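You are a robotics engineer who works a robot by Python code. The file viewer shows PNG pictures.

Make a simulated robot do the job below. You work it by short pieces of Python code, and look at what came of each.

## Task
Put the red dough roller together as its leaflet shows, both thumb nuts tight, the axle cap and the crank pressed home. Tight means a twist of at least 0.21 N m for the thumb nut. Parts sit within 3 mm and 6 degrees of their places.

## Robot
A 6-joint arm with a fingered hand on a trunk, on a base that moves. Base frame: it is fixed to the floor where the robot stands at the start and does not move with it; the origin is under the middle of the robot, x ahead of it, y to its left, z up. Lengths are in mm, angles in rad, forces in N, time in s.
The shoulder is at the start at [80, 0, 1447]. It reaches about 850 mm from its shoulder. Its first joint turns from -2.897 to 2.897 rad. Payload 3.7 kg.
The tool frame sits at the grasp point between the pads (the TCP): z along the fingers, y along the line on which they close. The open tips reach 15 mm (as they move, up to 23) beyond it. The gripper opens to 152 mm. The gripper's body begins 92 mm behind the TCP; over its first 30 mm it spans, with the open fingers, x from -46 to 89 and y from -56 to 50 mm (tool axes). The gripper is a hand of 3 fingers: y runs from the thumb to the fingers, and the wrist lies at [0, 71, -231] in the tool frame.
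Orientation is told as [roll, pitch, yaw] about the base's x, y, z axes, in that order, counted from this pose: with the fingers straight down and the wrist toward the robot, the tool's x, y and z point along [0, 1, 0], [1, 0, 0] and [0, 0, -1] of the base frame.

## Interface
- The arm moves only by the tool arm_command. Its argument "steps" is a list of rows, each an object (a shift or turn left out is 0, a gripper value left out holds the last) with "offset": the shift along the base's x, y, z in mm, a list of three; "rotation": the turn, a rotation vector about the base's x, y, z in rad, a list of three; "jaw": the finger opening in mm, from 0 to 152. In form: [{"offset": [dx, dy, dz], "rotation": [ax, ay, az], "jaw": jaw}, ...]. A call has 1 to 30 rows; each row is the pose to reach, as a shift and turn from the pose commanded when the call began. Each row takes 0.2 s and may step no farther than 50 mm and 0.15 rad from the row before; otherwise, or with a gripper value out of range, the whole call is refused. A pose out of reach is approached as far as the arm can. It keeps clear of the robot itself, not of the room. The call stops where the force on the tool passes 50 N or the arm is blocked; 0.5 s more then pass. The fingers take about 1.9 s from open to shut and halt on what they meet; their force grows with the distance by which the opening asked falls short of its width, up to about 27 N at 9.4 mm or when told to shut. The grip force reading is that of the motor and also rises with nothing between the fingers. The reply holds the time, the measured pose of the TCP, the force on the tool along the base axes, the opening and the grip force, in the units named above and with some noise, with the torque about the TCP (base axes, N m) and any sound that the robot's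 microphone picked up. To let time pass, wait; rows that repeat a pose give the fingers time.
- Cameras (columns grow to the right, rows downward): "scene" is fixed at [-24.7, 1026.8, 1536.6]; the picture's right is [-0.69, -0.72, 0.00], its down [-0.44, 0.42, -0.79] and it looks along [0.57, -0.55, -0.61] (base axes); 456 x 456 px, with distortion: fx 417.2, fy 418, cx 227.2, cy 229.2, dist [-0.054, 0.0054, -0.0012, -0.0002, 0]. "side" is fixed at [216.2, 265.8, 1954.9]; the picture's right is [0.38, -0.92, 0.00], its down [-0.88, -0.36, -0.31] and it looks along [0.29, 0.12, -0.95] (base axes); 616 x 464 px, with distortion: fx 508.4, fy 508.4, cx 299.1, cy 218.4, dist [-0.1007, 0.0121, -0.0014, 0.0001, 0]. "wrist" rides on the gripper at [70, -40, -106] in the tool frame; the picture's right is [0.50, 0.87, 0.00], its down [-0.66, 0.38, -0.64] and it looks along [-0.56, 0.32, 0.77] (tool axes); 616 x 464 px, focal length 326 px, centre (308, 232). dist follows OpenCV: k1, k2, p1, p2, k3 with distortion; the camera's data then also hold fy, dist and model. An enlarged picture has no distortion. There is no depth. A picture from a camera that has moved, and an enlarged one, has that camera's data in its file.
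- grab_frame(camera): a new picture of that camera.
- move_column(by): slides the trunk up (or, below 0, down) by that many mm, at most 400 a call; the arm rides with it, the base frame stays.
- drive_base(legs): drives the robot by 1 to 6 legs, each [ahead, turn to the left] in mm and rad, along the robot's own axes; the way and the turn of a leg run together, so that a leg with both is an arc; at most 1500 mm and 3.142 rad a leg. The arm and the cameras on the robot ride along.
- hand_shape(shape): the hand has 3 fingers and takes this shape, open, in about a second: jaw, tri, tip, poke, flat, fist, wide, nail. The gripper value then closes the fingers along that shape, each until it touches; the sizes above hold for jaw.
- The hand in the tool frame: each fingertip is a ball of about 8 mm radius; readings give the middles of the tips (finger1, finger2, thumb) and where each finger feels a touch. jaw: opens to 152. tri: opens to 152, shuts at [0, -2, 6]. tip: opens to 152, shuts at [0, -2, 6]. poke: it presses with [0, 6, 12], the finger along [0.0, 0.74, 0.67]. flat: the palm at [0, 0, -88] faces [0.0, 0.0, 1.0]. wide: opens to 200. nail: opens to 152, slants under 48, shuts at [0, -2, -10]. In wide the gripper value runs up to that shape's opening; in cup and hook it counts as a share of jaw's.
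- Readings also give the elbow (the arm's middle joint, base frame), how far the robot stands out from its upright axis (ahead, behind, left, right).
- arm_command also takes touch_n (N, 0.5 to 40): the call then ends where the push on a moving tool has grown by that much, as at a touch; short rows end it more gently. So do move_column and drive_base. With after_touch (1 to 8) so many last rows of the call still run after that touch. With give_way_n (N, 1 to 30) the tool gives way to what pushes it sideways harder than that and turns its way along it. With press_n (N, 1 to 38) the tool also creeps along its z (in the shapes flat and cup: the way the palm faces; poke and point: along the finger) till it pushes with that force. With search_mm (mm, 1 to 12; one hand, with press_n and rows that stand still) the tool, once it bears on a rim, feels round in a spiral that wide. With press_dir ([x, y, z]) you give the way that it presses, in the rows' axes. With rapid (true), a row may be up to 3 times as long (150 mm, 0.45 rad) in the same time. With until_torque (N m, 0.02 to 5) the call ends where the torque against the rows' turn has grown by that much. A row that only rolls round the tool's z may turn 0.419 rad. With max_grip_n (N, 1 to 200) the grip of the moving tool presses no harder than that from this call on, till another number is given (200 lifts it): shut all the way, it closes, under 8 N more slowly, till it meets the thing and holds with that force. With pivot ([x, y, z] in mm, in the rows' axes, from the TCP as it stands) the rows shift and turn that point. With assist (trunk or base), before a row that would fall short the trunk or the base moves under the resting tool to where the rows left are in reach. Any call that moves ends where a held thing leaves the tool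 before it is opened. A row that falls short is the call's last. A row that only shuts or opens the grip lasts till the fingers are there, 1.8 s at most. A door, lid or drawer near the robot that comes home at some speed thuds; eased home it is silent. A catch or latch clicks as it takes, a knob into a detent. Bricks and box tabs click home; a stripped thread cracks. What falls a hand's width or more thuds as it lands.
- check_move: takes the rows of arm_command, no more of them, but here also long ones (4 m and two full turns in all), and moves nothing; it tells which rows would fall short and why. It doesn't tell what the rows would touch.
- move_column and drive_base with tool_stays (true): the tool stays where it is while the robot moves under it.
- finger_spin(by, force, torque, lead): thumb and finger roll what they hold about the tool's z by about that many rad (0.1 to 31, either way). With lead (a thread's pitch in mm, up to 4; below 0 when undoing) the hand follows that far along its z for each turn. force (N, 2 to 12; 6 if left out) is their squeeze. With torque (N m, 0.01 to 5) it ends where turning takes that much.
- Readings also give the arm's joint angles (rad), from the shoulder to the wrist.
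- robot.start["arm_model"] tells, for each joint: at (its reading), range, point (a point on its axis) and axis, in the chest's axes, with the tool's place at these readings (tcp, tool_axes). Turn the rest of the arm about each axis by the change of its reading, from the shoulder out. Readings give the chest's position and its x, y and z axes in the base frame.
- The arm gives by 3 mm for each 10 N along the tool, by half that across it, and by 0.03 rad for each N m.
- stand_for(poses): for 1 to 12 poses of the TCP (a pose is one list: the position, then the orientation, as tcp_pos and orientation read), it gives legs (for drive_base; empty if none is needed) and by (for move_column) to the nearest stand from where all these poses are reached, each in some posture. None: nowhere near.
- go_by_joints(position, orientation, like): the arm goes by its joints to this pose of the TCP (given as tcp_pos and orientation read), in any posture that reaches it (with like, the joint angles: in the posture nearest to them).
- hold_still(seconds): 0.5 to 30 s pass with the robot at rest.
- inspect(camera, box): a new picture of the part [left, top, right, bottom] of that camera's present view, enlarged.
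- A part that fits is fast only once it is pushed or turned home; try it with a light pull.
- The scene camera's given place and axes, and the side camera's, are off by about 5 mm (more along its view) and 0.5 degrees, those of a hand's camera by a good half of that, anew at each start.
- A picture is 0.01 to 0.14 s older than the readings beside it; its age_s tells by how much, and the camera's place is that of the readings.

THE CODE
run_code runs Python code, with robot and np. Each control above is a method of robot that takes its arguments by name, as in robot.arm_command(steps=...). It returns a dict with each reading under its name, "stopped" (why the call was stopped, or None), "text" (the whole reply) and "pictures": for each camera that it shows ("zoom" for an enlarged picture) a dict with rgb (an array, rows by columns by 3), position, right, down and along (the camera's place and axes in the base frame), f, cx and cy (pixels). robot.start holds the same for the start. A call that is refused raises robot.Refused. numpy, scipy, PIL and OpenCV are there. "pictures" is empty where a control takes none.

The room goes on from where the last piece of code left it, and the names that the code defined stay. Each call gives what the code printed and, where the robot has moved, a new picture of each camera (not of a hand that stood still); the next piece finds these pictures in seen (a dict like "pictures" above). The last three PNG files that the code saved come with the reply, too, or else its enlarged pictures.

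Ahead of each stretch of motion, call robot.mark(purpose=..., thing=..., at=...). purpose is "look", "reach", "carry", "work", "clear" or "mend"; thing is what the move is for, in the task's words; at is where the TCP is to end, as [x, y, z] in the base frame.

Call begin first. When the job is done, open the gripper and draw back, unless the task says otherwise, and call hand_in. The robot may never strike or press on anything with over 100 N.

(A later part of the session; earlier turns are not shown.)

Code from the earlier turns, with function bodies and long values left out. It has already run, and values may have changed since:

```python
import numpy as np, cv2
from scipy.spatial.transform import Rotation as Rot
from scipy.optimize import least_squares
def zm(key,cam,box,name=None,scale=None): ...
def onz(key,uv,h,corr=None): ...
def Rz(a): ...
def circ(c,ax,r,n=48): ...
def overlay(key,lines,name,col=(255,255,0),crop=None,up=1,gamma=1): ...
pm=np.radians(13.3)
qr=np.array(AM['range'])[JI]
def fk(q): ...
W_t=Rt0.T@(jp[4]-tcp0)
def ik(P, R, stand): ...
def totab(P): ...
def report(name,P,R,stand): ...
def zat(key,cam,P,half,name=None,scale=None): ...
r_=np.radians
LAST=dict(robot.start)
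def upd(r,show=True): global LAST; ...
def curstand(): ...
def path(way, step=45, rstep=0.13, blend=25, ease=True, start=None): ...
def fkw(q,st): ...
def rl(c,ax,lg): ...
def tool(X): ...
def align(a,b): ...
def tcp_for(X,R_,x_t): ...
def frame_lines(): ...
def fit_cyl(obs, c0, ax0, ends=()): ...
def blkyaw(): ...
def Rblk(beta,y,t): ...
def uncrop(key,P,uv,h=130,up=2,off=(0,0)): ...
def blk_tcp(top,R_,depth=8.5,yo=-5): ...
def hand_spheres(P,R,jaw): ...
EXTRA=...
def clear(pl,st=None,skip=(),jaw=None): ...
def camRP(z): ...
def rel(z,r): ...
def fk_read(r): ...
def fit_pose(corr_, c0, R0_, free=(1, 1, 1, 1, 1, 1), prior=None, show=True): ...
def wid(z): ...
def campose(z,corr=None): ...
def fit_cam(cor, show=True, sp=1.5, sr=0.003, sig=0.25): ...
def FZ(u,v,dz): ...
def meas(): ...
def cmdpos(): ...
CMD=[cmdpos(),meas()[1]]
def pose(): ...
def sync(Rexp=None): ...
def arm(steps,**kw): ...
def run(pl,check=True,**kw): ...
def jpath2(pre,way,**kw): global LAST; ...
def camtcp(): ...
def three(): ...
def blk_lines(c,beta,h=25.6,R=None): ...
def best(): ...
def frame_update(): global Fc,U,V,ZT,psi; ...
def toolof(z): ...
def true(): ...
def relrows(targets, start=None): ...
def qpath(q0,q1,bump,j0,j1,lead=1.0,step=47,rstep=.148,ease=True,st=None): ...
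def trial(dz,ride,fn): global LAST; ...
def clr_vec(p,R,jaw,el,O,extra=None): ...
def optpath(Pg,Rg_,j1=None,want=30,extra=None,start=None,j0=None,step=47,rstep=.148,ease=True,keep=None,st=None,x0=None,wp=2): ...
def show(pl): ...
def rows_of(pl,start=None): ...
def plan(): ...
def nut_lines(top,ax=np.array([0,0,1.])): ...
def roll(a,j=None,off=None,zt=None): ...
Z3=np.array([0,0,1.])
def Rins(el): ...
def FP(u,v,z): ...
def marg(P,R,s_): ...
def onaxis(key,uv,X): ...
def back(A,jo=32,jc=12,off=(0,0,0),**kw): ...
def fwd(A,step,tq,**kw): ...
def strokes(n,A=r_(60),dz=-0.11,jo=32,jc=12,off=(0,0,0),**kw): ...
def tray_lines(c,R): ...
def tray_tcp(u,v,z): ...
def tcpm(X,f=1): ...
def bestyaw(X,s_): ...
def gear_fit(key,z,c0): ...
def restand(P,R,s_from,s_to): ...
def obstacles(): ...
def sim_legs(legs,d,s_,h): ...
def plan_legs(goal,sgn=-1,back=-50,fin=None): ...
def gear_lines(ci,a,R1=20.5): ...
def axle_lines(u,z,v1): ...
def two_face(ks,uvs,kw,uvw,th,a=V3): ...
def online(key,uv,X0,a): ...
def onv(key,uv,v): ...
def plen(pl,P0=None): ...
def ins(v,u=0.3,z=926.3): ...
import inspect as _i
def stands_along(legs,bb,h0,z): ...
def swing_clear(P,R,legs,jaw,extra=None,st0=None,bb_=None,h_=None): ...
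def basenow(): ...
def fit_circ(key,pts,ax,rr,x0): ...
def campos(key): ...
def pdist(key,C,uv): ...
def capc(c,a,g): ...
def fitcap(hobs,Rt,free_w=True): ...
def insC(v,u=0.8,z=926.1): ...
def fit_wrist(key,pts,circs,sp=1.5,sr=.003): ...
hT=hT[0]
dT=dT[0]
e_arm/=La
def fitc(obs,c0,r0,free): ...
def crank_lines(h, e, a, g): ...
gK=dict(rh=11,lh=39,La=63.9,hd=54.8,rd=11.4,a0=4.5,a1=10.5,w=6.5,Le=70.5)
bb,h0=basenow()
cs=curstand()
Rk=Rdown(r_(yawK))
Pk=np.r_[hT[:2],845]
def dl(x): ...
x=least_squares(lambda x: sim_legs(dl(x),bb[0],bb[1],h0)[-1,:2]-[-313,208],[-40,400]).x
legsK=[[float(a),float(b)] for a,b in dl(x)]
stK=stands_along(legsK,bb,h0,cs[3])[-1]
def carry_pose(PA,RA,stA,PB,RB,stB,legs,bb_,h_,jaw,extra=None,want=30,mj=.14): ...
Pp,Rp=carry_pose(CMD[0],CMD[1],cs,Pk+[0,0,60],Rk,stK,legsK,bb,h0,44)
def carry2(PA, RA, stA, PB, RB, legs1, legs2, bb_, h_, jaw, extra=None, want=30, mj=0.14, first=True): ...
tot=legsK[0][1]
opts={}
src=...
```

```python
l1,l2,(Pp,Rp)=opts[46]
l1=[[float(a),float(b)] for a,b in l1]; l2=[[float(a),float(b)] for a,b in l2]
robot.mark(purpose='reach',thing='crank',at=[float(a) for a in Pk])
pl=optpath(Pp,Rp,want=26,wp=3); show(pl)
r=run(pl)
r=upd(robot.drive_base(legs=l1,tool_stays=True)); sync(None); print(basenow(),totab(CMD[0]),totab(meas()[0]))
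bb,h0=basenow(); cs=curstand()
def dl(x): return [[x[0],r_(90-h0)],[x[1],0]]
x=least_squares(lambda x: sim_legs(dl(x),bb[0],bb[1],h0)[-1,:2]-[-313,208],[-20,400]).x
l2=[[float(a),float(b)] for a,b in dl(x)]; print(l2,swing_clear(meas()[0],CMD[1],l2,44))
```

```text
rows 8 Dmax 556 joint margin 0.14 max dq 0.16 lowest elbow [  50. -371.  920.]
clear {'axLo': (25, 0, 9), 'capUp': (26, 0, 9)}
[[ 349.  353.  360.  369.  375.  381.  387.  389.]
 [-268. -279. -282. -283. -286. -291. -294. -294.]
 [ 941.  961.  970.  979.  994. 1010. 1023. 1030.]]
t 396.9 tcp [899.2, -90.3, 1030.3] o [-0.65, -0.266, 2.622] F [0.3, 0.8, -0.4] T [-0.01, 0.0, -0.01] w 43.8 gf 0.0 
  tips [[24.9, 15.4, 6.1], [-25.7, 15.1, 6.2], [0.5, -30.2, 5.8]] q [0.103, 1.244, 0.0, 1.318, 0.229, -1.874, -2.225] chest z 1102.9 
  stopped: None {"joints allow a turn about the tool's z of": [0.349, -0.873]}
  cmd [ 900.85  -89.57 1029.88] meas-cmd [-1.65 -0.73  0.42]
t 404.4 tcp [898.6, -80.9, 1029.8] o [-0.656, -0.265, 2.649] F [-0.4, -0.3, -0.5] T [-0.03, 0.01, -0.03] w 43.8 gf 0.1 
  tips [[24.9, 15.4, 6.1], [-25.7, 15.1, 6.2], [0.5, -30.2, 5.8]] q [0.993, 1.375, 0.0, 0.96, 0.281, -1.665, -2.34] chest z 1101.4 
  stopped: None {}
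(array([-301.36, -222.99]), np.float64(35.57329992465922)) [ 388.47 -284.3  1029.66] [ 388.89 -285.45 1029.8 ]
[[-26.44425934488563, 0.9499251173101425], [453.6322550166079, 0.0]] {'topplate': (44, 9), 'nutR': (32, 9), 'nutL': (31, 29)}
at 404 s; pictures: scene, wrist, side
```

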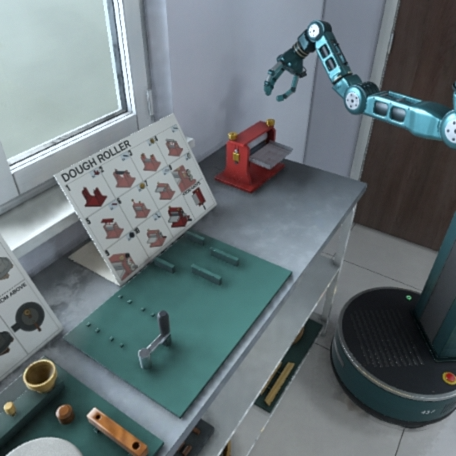

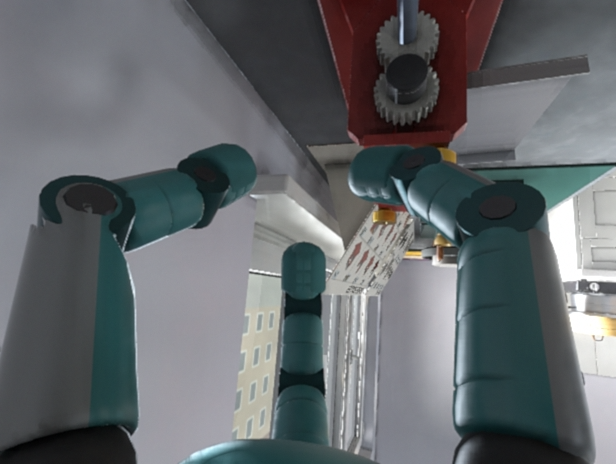

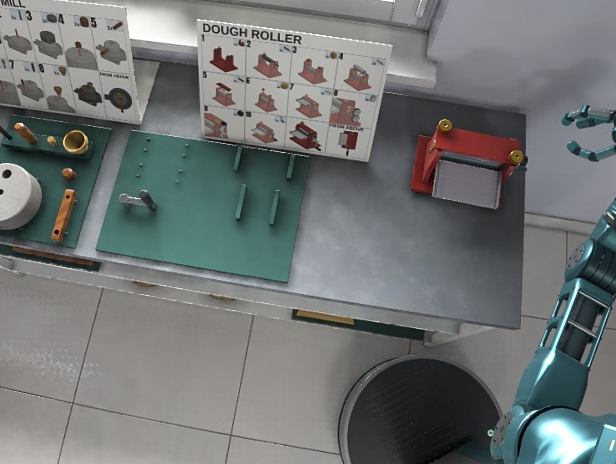

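```python
r=upd(robot.drive_base(legs=l2)); sync(None); print(basenow(),totab(CMD[0]))
cs=curstand(); report('pick',Pk,Rk,cs); report('pre',Pk+[0,0,30],Rk,cs)
```

```text
t 409.8 tcp [380.5, 858.6, 1030.7] o [-0.654, -0.268, -2.648] F [0.4, -0.5, 0.8] T [0.01, -0.02, 0.0] w 43.8 gf 0.0 
  tips [[24.9, 15.4, 6.1], [-25.7, 15.1, 6.2], [0.5, -30.2, 5.8]] q [0.993, 1.374, 0.0, 0.962, 0.281, -1.667, -2.34] chest z 1101.8 
  stopped: None {}
(array([-332.16,  209.6 ]), np.float64(92.12423430407148)) [ 100.96  748.96 1029.67]
pick D=596 ('q', array([ 0.81,  1.25,  0.63, -0.68, -1.66, -1.96]), 'm 0.35', 'el', array([-101.,  527., 1028.])) flip m -0.70
pre D=595 ('q', array([ 0.81,  1.3 ,  0.64, -0.68, -1.7 , -1.99]), 'm 0.31', 'el', array([ -99.,  529., 1044.])) flip m -0.74
at 410 s; pictures: scene, wrist, side
```

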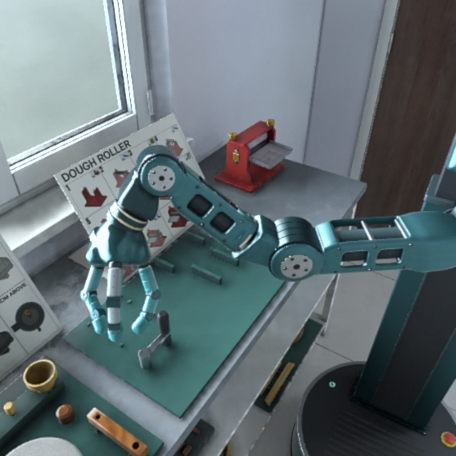

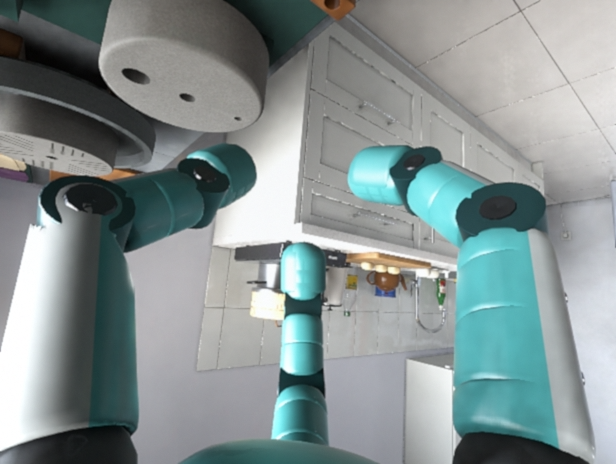

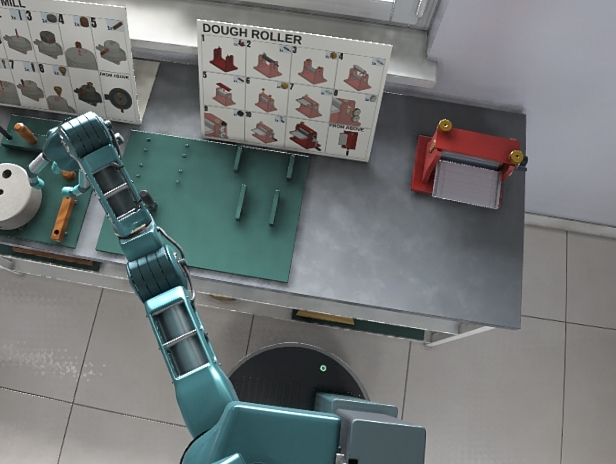

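```python
Pg=np.r_[hT[:2],846]-Rk@np.array([0.3,-1.2,0])
print(robot.check_move(steps=rows_of([(Pg,Rk,None)]))['text'])
pl=path([(Pg+[0,0,75],Rk),(Pg+[0,0,32],Rk)],rstep=.145); show(pl)
robot.mark(purpose='reach',thing='crank',at=[float(a) for a in Pg])
r=run(pl); three()
zat('w110','wrist',hT,110,'w110.png'); zat('c110','scene',hT+[0,-15,15],30,'c110.png')
```

```text
every row is in reach
fingertips at the last pose, as now bent (base frame): [[413.0, 780.0, 840.0], [428.0, 829.0, 840.0], [464.0, 791.0, 840.0]]
rows 9 Dmax 596 joint margin 0.21 max dq 0.15 lowest elbow [ -99.  529. 1046.]
clear {'handle': (28, 7, 27), 'hub': (18, 8, 29), 'carm': (19, 8, 29)}
[[ 104.  109.  115.  121.  126.  132.  138.  140.  140.]
 [ 744.  734.  724.  714.  704.  693.  683.  678.  678.]
 [1022. 1006.  991.  975.  960.  944.  929.  900.  878.]]
t 412.0 tcp [435.8, 798.2, 879.8] o [-0.001, -0.001, 2.848] F [0.4, 0.1, -0.5] T [-0.03, 0.0, -0.01] w 43.8 gf 0.0 
  tips [[24.9, 15.4, 6.1], [-25.7, 15.1, 6.2], [0.5, -30.2, 5.8]] q [0.813, 1.299, 0.0, 0.656, -0.681, -1.712, -2.002] chest z 1101.2 
  stopped: None {"joints allow a turn about the tool's z of": [0.175, -1.047]}
  cmd [435.2  799.53 878.03] meas-cmd [ 0.6  -1.33  1.77]
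  cmd [435.2  799.53 878.03] meas-cmd [ 0.6  -1.33  1.77] cam-cmd [-1.93 -1.74  0.19] fk-cmd [ 0.6  -0.71  0.45]
at 412 s; pictures: scene, wrist, side, w110.png, c110.png
```

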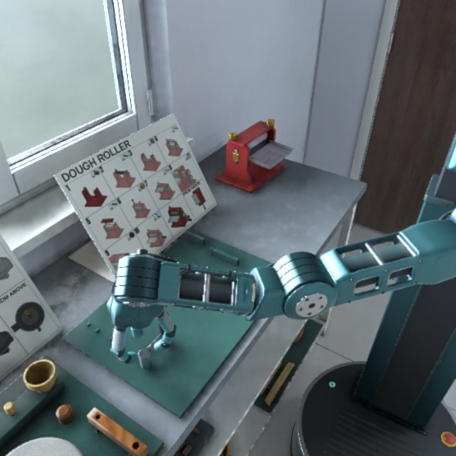

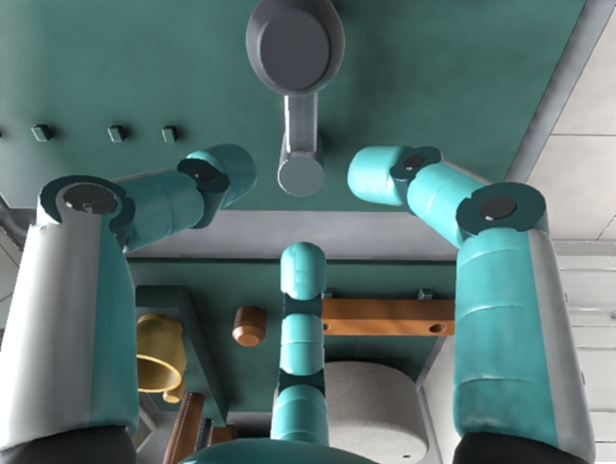

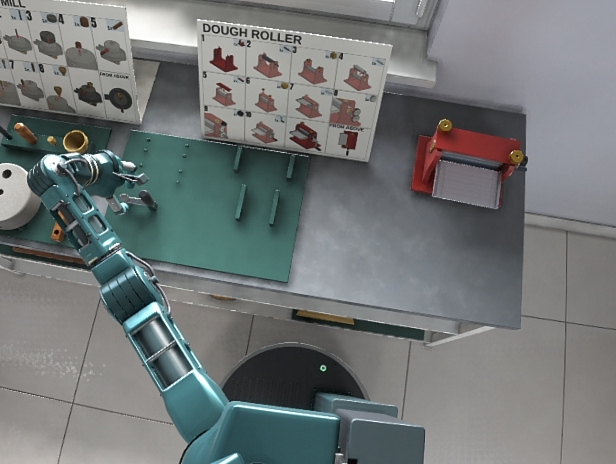

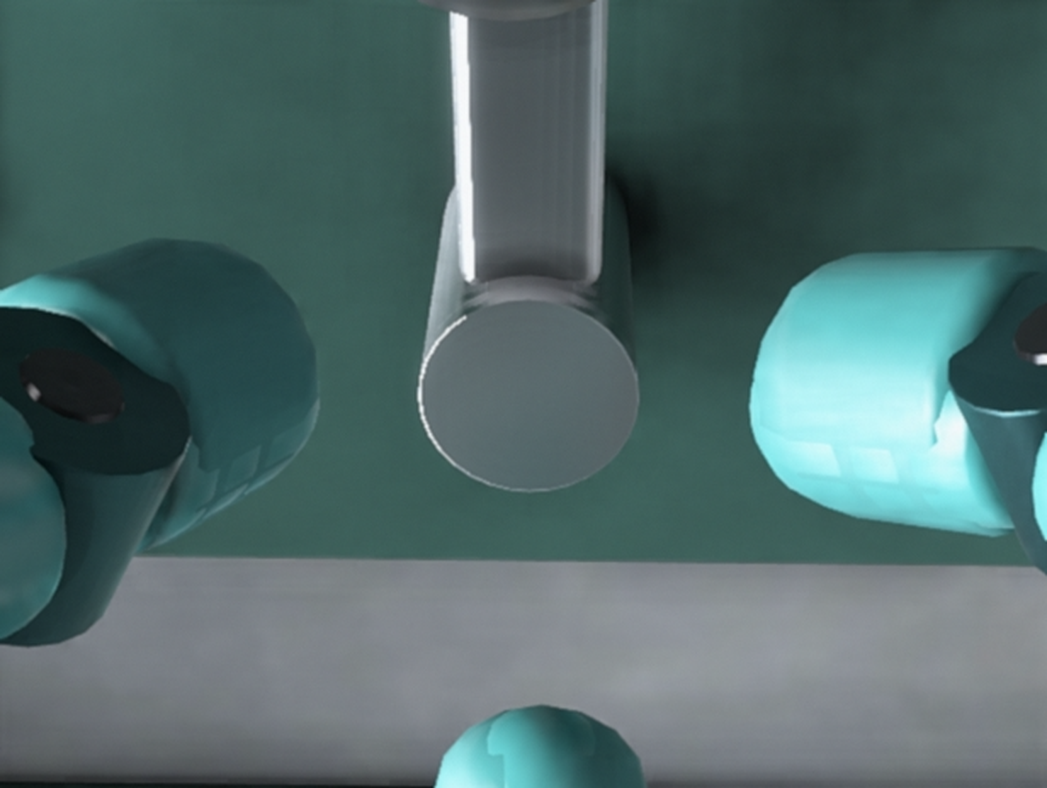

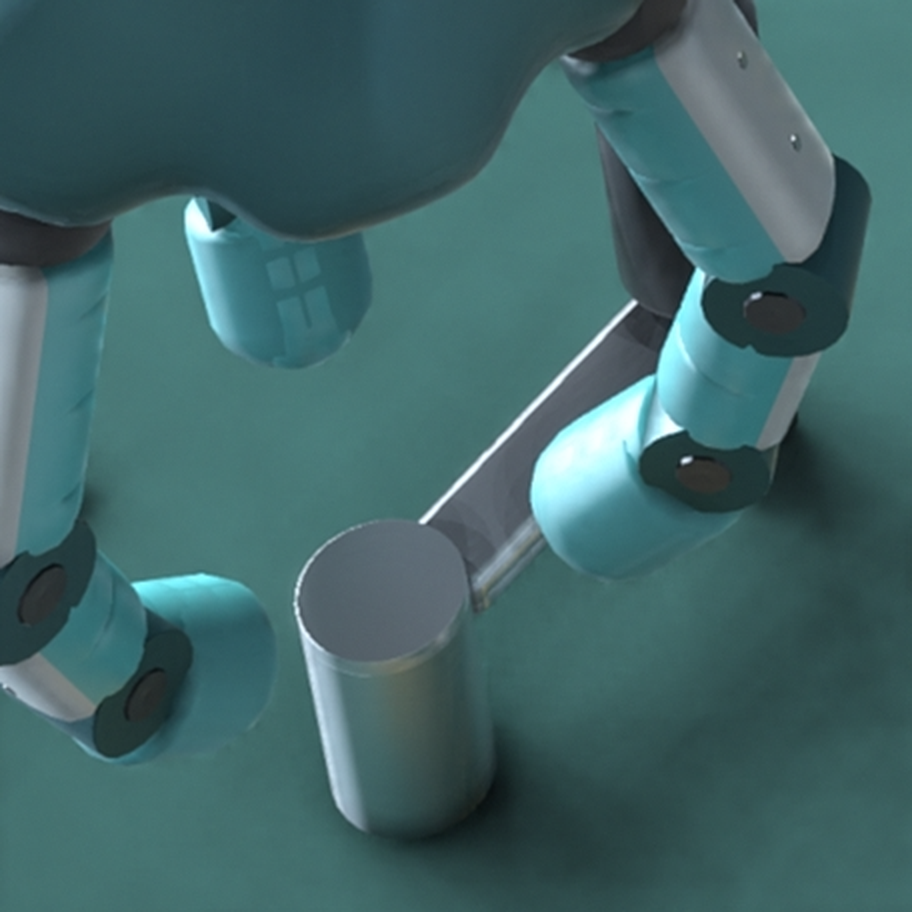

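```python
def fit_circ2(key,pts,ax,rr,x0):
    s=least_squares(lambda x:[pdist(key,circ(x,ax,rr,96),uv) for uv in pts],x0); return s.x,np.round(s.fun,1)
c,e=fit_circ2('w110',[(418,395),(639,396),(528,299),(530,492),(452,326),(606,328),(452,464),(608,463)],Z3,11,hT)
print(c,e,'rel',c-campos('w110'),'tool',CMD[1].T@(c-campos('w110')))
print(onz('w110',(528,400),850.6)-campos('w110'))
zm('w111','wrist',[200,0,400,150],'w111.png')
overlay('w111',crank_lines(c,e_arm,-Z3,gK),'o.png')
print('meas rel',hT-meas()[0],'fk rel',hT-fk_read(LAST)[0])
```

```text
[435.69 798.96 851.67] [ 0.3  0.2  0.3  0.1 -0.7  0.1  0.2 -0.4] rel [  2.42   1.17 -26.55] tool [-1.82 -1.99 26.55]
[  2.36   1.81 -27.63]
meas rel [  0.33   0.98 -29.24] fk rel [  0.33   0.36 -27.92]
at 412 s; pictures: w111.png, o.png
```

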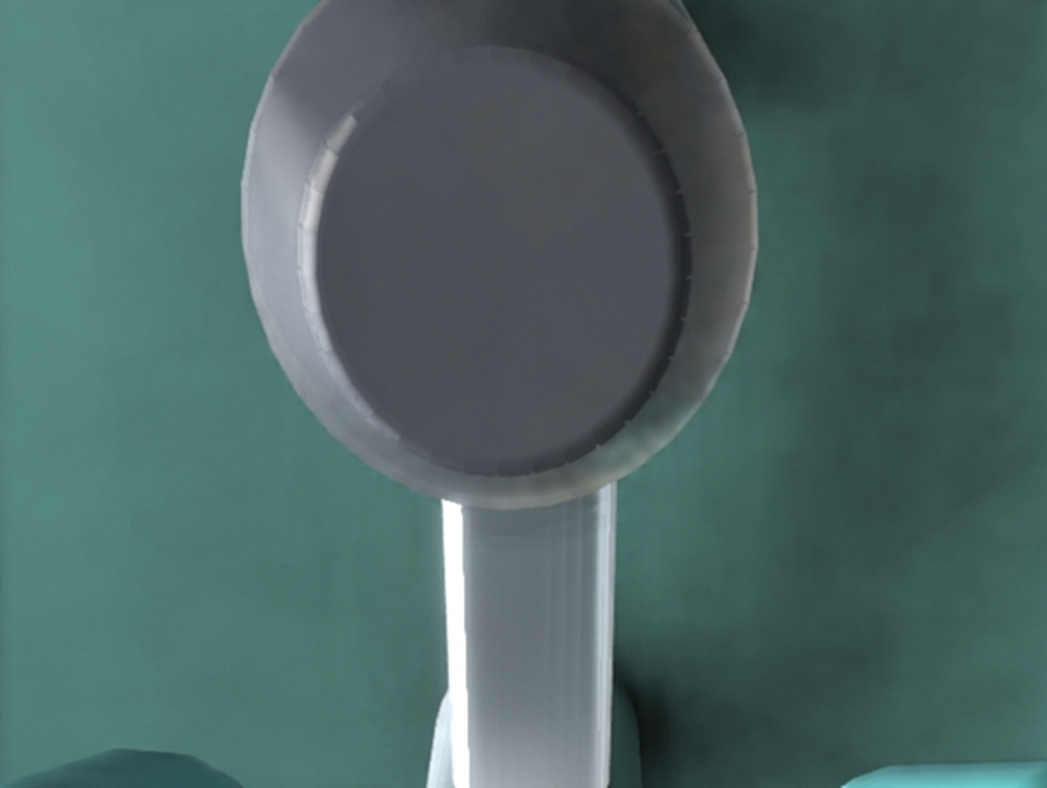

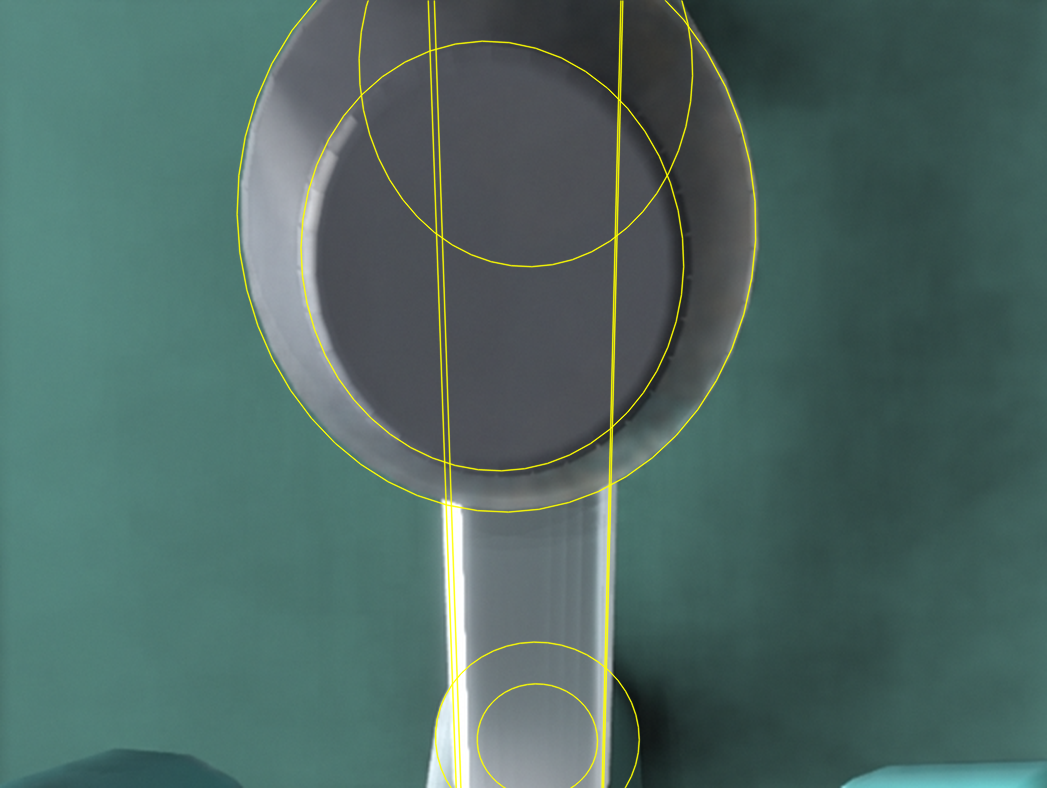

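```python
lat=CMD[1]@np.array([-1.8,0.3,0]); lat[2]=0
rows=[{'offset':(lat-Z3*d).tolist(),'jaw':j} for d,j in ((13,41.),(25,37.),(31.5,34.))]
robot.mark(purpose='reach',thing='crank',at=[float(a) for a in CMD[0]+lat-Z3*31.5])
r=arm(rows,touch_n=3); three()
zm('w112','wrist',[198,100,418,266],'w112.png'); zat('c112','scene',hT+[0,-5,-10],24,'c112.png')
```

```text
t 413.6 tcp [436.4, 801.1, 846.2] o [0.0, -0.001, 2.85] F [0.6, 0.1, 0.4] T [-0.01, 0.02, -0.01] w 32.8 gf 0.0 
  tips [[22.6, 13.3, 7.2], [-22.4, 13.1, 5.8], [0.4, -24.6, 5.2]] q [0.812, 1.267, 0.0, 0.606, -0.674, -1.649, -1.951] chest z 1101.2 
  stopped: None {"joints allow a turn about the tool's z of": [0.0, -1.047]}
  cmd [435.17 801.35 846.13] meas-cmd [ 1.23 -0.25  0.07]
  cmd [435.17 801.35 846.13] meas-cmd [ 1.23 -0.25  0.07] cam-cmd [-0.35 -0.77 -0.  ] fk-cmd [0.95 0.1  0.28]
at 414 s; pictures: scene, wrist, side, w112.png, c112.png
```

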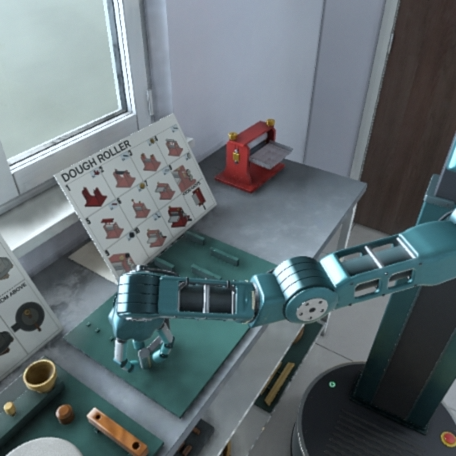

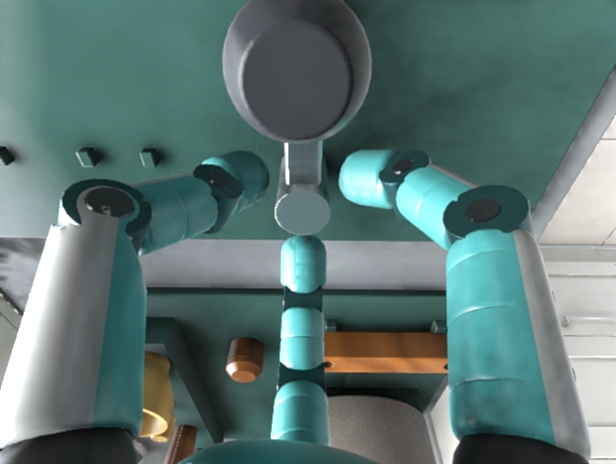

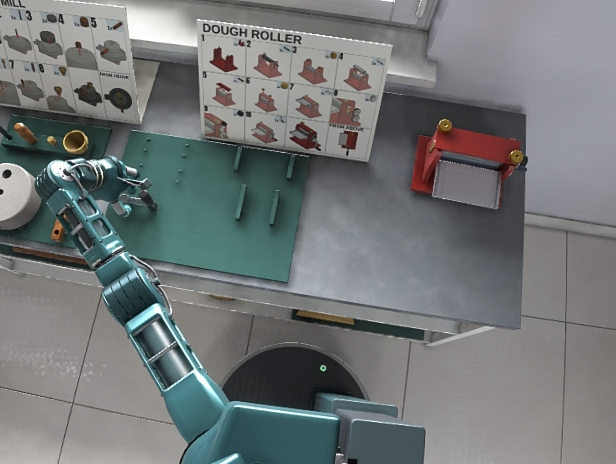

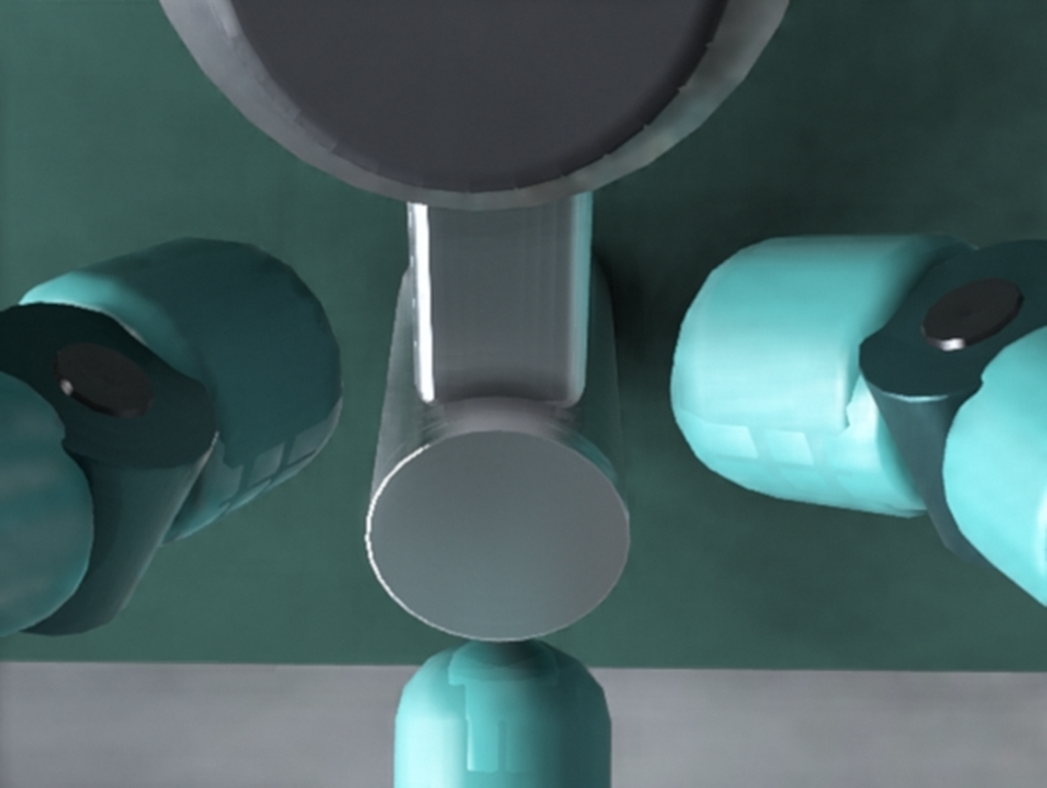

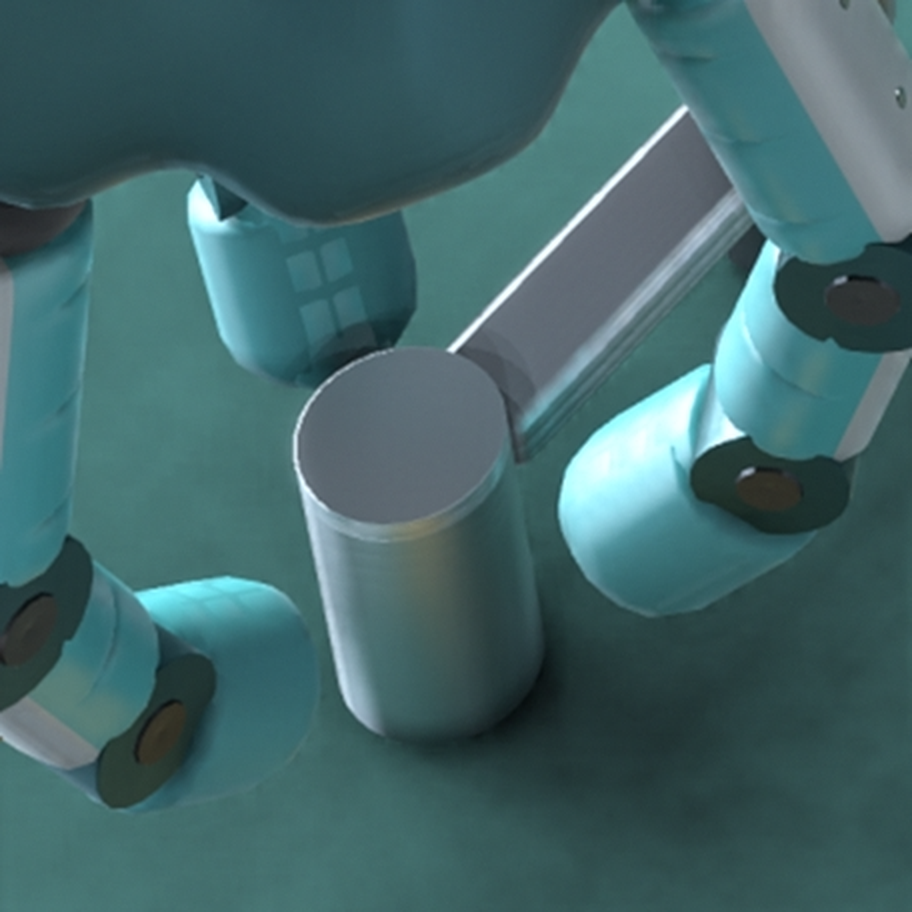

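```python
c,e=fit_circ2('w112',[(366,538),(630,533),(500,430),(498,641),(410,457),(590,460),(400,606),(595,607)],Z3,11,hT)
print('tool before',CMD[1].T@(c-campos('w112')),e)
r=arm([{'jaw':27.},{'jaw':0.}],max_grip_n=20); three()
zm('w113','wrist',[198,0,418,266],'w113.png'); zat('c113','scene',hT+[0,-5,-10],24,'c113.png')
```

```text
tool before [ 0.71 -1.82 -4.49] [ 0.4  0.4 -0.2 -0.3 -0.9  0.7  0.7 -0.9]
t 415.1 tcp [436.7, 801.1, 846.4] o [0.0, -0.001, 2.85] F [0.9, -0.9, -0.5] T [0.04, -0.01, -0.02] w 26.4 gf 13.5 
  tips [[12.9, 8.5, 3.4], [-14.0, 8.2, 3.1], [0.7, -18.2, 3.8]] q [0.812, 1.265, 0.0, 0.609, -0.674, -1.649, -1.951] chest z 1101.2 
  stopped: None {'mean force': [-0.02, -0.34, -0.17], 'touch': [[7.6, 5.0, 2.8], [-10.3, 4.3, 3.0], [0.1, -12.2, 3.1]], "joints allow a turn about the tool's z of": [0.0, -1.047]}
  cmd [435.09 801.42 846.17] meas-cmd [ 1.61 -0.32  0.23]
  cmd [435.09 801.42 846.17] meas-cmd [ 1.61 -0.32  0.23] cam-cmd [-0.1  -0.94  0.07] fk-cmd [ 1.06  0.   -0.1 ]
at 415 s; pictures: scene, wrist, side, w113.png, c113.png
```

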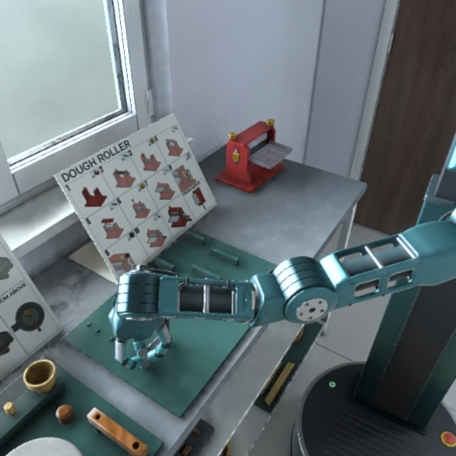

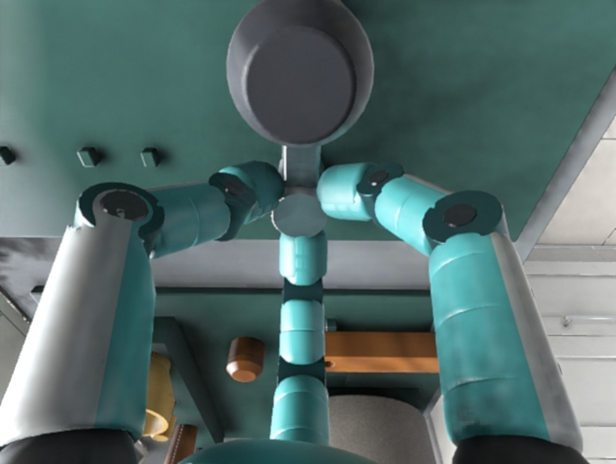

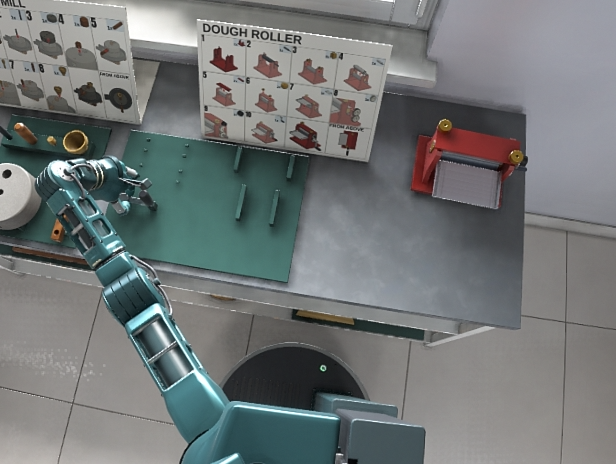

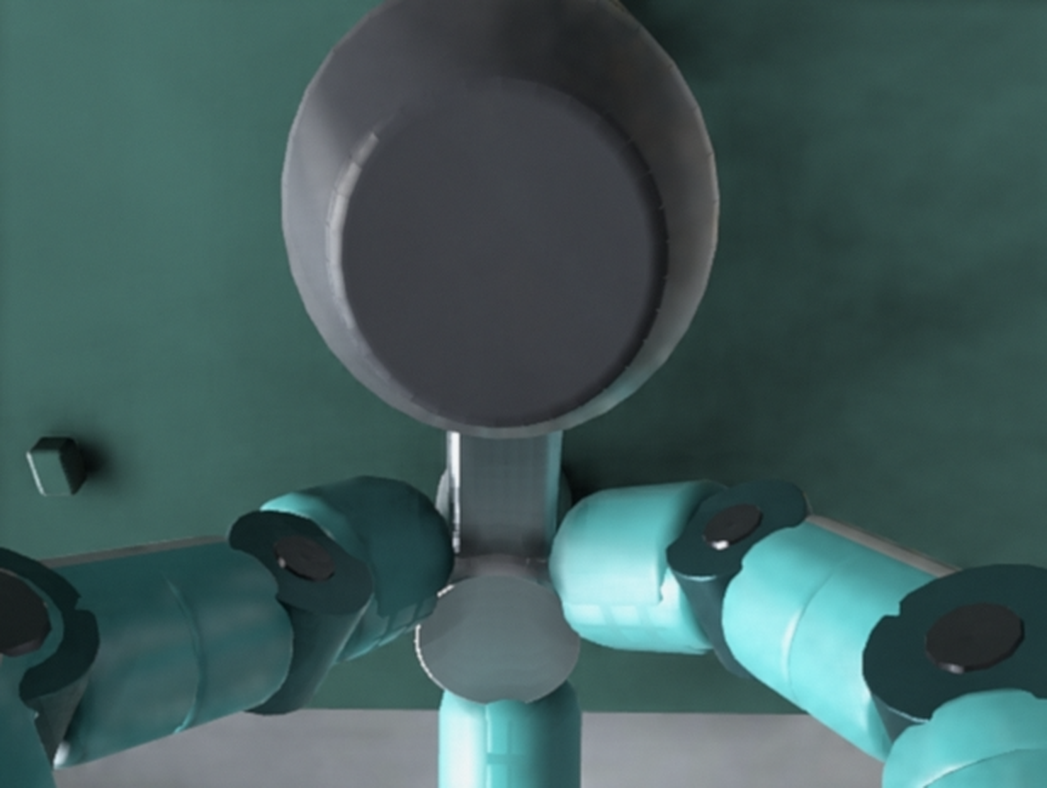

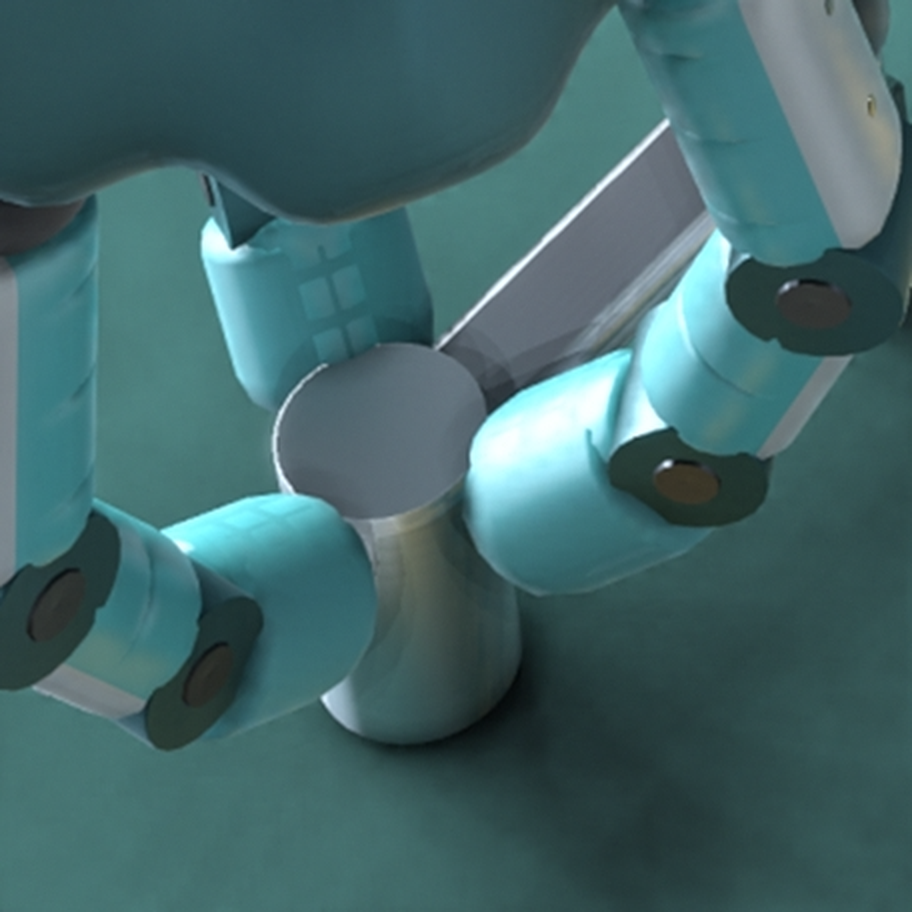

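```python
for k in ('hub','carm','handle'): EXTRA.pop(k,None)
EXTRA['post']=(np.r_[dT[:2],825],Rz(pm),[9,9,15])
bb,h0=basenow(); cs=curstand()
def dl(x): return [[x[0],0],[x[1],r_(-10.5-h0)]]
x=least_squares(lambda x: sim_legs(dl(x),bb[0],bb[1],h0)[-1,:2]-[-280,-222],[-450,50]).x
LB=[[float(a),float(b)] for a,b in dl(x)]; print(LB, sim_legs(LB,bb[0],bb[1],h0)[:,3].max())
stI=stands_along(LB,bb,h0,cs[3])[-1]
eg=np.array([np.cos(r_(-30)),np.sin(r_(-30)),0]); h_t=np.array([0.3,-1.8,-4.8]); zt=np.array([0,0,1.])
pts=[h_t+zt*t for t in (10,20,30)]+[h_t+zt*7.5+eg*t for t in (25,45,64)]+[h_t+eg*64-zt*t for t in (6,20,33,45)]
crS=(np.array(pts),np.array([13.,13,14,8,8,9,12,12,12,13]))
Ri=Rins(30); km_t=h_t+zt*39
def insK(v,u=0.5,z=887.2): return FP(u,v,z)-Ri@km_t
for v in (-175,-147,-103): report('ins',insK(v),Ri,stI)
def upper_clear(P,R,st):
    o,D=ik(P,R,st); el=o[0][2]; sh=np.array([st[0],st[1],st[3]])+Rz(st[2])@[80,0,0]; w=P+R@W_t
    c,Rb,h=obstacles()['table']; C=np.array([sh+(el-sh)*k for k in np.linspace(0,1,12)]+[el+(w-el)*k for k in np.linspace(0,1,12)])
    q=np.abs((C-c)@Rb)-h; return (np.linalg.norm(np.maximum(q,0),axis=1)).min()
for v in (-175,-147,-103,-98): print(v,upper_clear(insK(v),Ri,stI),dict(zip(obstacles().keys(),clr_vec(insK(v),Ri,26,ik(insK(v),Ri,stI)[0][0][2],obstacles(),crS).round())))
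```

```text
[[-462.17343099257573, 0.0], [53.089974234137664, -1.7911307809441588]] -11.242271998708134
ins D=584 ('q', array([ 0.38,  0.92,  0.79,  1.23, -1.52, -2.56]), 'm 0.44', 'el', array([  52., -394.,  922.])) flip m -0.56
ins D=571 ('q', array([ 0.34,  0.85,  0.93,  1.22, -1.5 , -2.47]), 'm 0.51', 'el', array([  48., -377.,  903.])) flip m -0.54
ins D=554 ('q', array([ 0.26,  0.77,  1.09,  1.19, -1.46, -2.37]), 'm 0.55', 'el', array([  43., -352.,  882.])) flip m -0.50
-175 168.16307439984502 {'table': np.float64(31.0), 'plateL': np.float64(245.0), 'plateR': np.float64(83.0), 'leaflet': np.float64(388.0), 'leaflet2': np.float64(1007.0), 'dark': np.float64(101.0), 'light': np.float64(103.0), 'wall': np.float64(140.0), 'overleaf': np.float64(447.0), 'topplate': np.float64(98.0), 'nutR': np.float64(101.0), 'mill': np.float64(1081.0), 'nutL': np.float64(248.0), 'ribs': np.float64(605.0), 'ribs2': np.float64(569.0), 'tray': np.float64(99.0), 'axLo': np.float64(31.0), 'axUp': np.float64(63.0), 'base': np.float64(83.0), 'gearLo': np.float64(67.0), 'gearUp': np.float64(69.0), 'capUp': np.float64(52.0), 'post': np.float64(897.0)}
-147 142.49572367679633 {'table': np.float64(7.0), 'plateL': np.float64(217.0), 'plateR': np.float64(55.0), 'leaflet': np.float64(360.0), 'leaflet2': np.float64(979.0), 'dark': np.float64(73.0), 'light': np.float64(75.0), 'wall': np.float64(138.0), 'overleaf': np.float64(422.0), 'topplate': np.float64(77.0), 'nutR': np.float64(81.0), 'mill': np.float64(1054.0), 'nutL': np.float64(221.0), 'ribs': np.float64(578.0), 'ribs2': np.float64(542.0), 'tray': np.float64(72.0), 'axLo': np.float64(3.0), 'axUp': np.float64(39.0), 'base': np.float64(56.0), 'gearLo': np.float64(38.0), 'gearUp': np.float64(42.0), 'capUp': np.float64(28.0), 'post': np.float64(870.0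)}
-103 109.42706963408536 {'table': np.float64(0.0), 'plateL': np.float64(173.0), 'plateR': np.float64(11.0), 'leaflet': np.float64(316.0), 'leaflet2': np.float64(935.0), 'dark': np.float64(29.0), 'light': np.float64(33.0), 'wall': np.float64(136.0), 'overleaf': np.float64(384.0), 'topplate': np.float64(48.0), 'nutR': np.float64(52.0), 'mill': np.float64(1010.0), 'nutL': np.float64(179.0), 'ribs': np.float64(536.0), 'ribs2': np.float64(498.0), 'tray': np.float64(32.0), 'axLo': np.float64(-19.0), 'axUp': np.float64(10.0), 'base': np.float64(12.0), 'gearLo': np.float64(-5.0), 'gearUp': np.float64(6.0), 'capUp': np.float64(-1.0), 'post': np.float64(828.0)}
-98 106.05446708093572 {'table': np.float64(0.0), 'plateL': np.float64(168.0), 'plateR': np.float64(6.0), 'leaflet': np.float64(311.0), 'leaflet2': np.float64(930.0), 'dark': np.float64(24.0), 'light': np.float64(29.0), 'wall': np.float64(136.0), 'overleaf': np.float64(380.0), 'topplate': np.float64(44.0), 'nutR': np.float64(48.0), 'mill': np.float64(1005.0), 'nutL': np.float64(175.0), 'ribs': np.float64(531.0), 'ribs2': np.float64(493.0), 'tray': np.float64(28.0), 'axLo': np.float64(-19.0), 'axUp': np.float64(6.0), 'base': np.float64(7.0), 'gearLo': np.float64(-10.0), 'gearUp': np.float64(4.0), 'capUp': np.float64(-5.0), 'post': np.float64(823.0)}
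at 415 s; pictures: none, as the robot has not moved
```

```python
tot=LB[1][1]
for deg in (40,48):
    f=r_(deg)/abs(tot); l2=[[LB[1][0]*f,tot*f]]; l1=[LB[0],[LB[1][0]*(1-f),tot*(1-f)]]
    opts[deg]=(l1,l2,carry3(CMD[0]+[0,0,30],CMD[1],cs,insK(-165),Ri,l1,l2,bb,h0,26,extra=crS,first=False))
```

```text
q [ 0.91  1.51  0.77  0.16 -1.62 -2.31] A [  87.  782. 1055.] B [ 408. -332. 1055.] tool z [-0.43  0.41 -0.81] rows 11.8 6.1 10.0 6.9 clear 29.0 lim [0.14 0.28 0.23 0.17 0.14]
q [ 1.    1.51  0.77  0.07 -1.57 -2.46] A [ 154.  724. 1048.] B [ 404. -323. 1048.] tool z [-0.27  0.38 -0.88] rows 9.9 5.5 9.5 7.8 clear 30.0 lim [0.14 0.31 0.24 0.18 0.14]
at 415 s; pictures: none, as the robot has not moved
```

```python
robot.mark(purpose='carry',thing='crank',at=[float(a) for a in insK(-103.5)])
r=arm([{'offset':[0,0,6.]},{'offset':[0,0,20.]}]); three()
zm('w114','wrist',[198,0,418,266],'w114.png'); zat('c114','scene',hT+[0,-5,10],24,'c114.png')
```

```text
t 416.0 tcp [436.1, 800.5, 866.5] o [-0.002, -0.001, 2.85] F [-1.1, -0.2, -1.0] T [0.06, 0.05, -0.02] w 25.9 gf 19.6 
  tips [[12.9, 8.5, 3.4], [-13.0, 8.1, 2.6], [-0.7, -18.2, 5.3]] q [0.812, 1.283, 0.0, 0.646, -0.677, -1.691, -1.984] chest z 1101.2 
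  stopped: None {'touch': [[9.0, 5.7, 3.6], [-8.9, 4.1, 2.8], [-0.3, -12.4, 3.1]], "joints allow a turn about the tool's z of": [0.175, -1.047]}
  cmd [434.95 800.96 866.17] meas-cmd [ 1.15 -0.46  0.33]
  cmd [434.95 800.96 866.17] meas-cmd [ 1.15 -0.46  0.33] cam-cmd [-0.28 -2.13 -0.8 ] fk-cmd [ 0.4  -0.56  0.19]
at 416 s; pictures: scene, wrist, side, w114.png, c114.png
```

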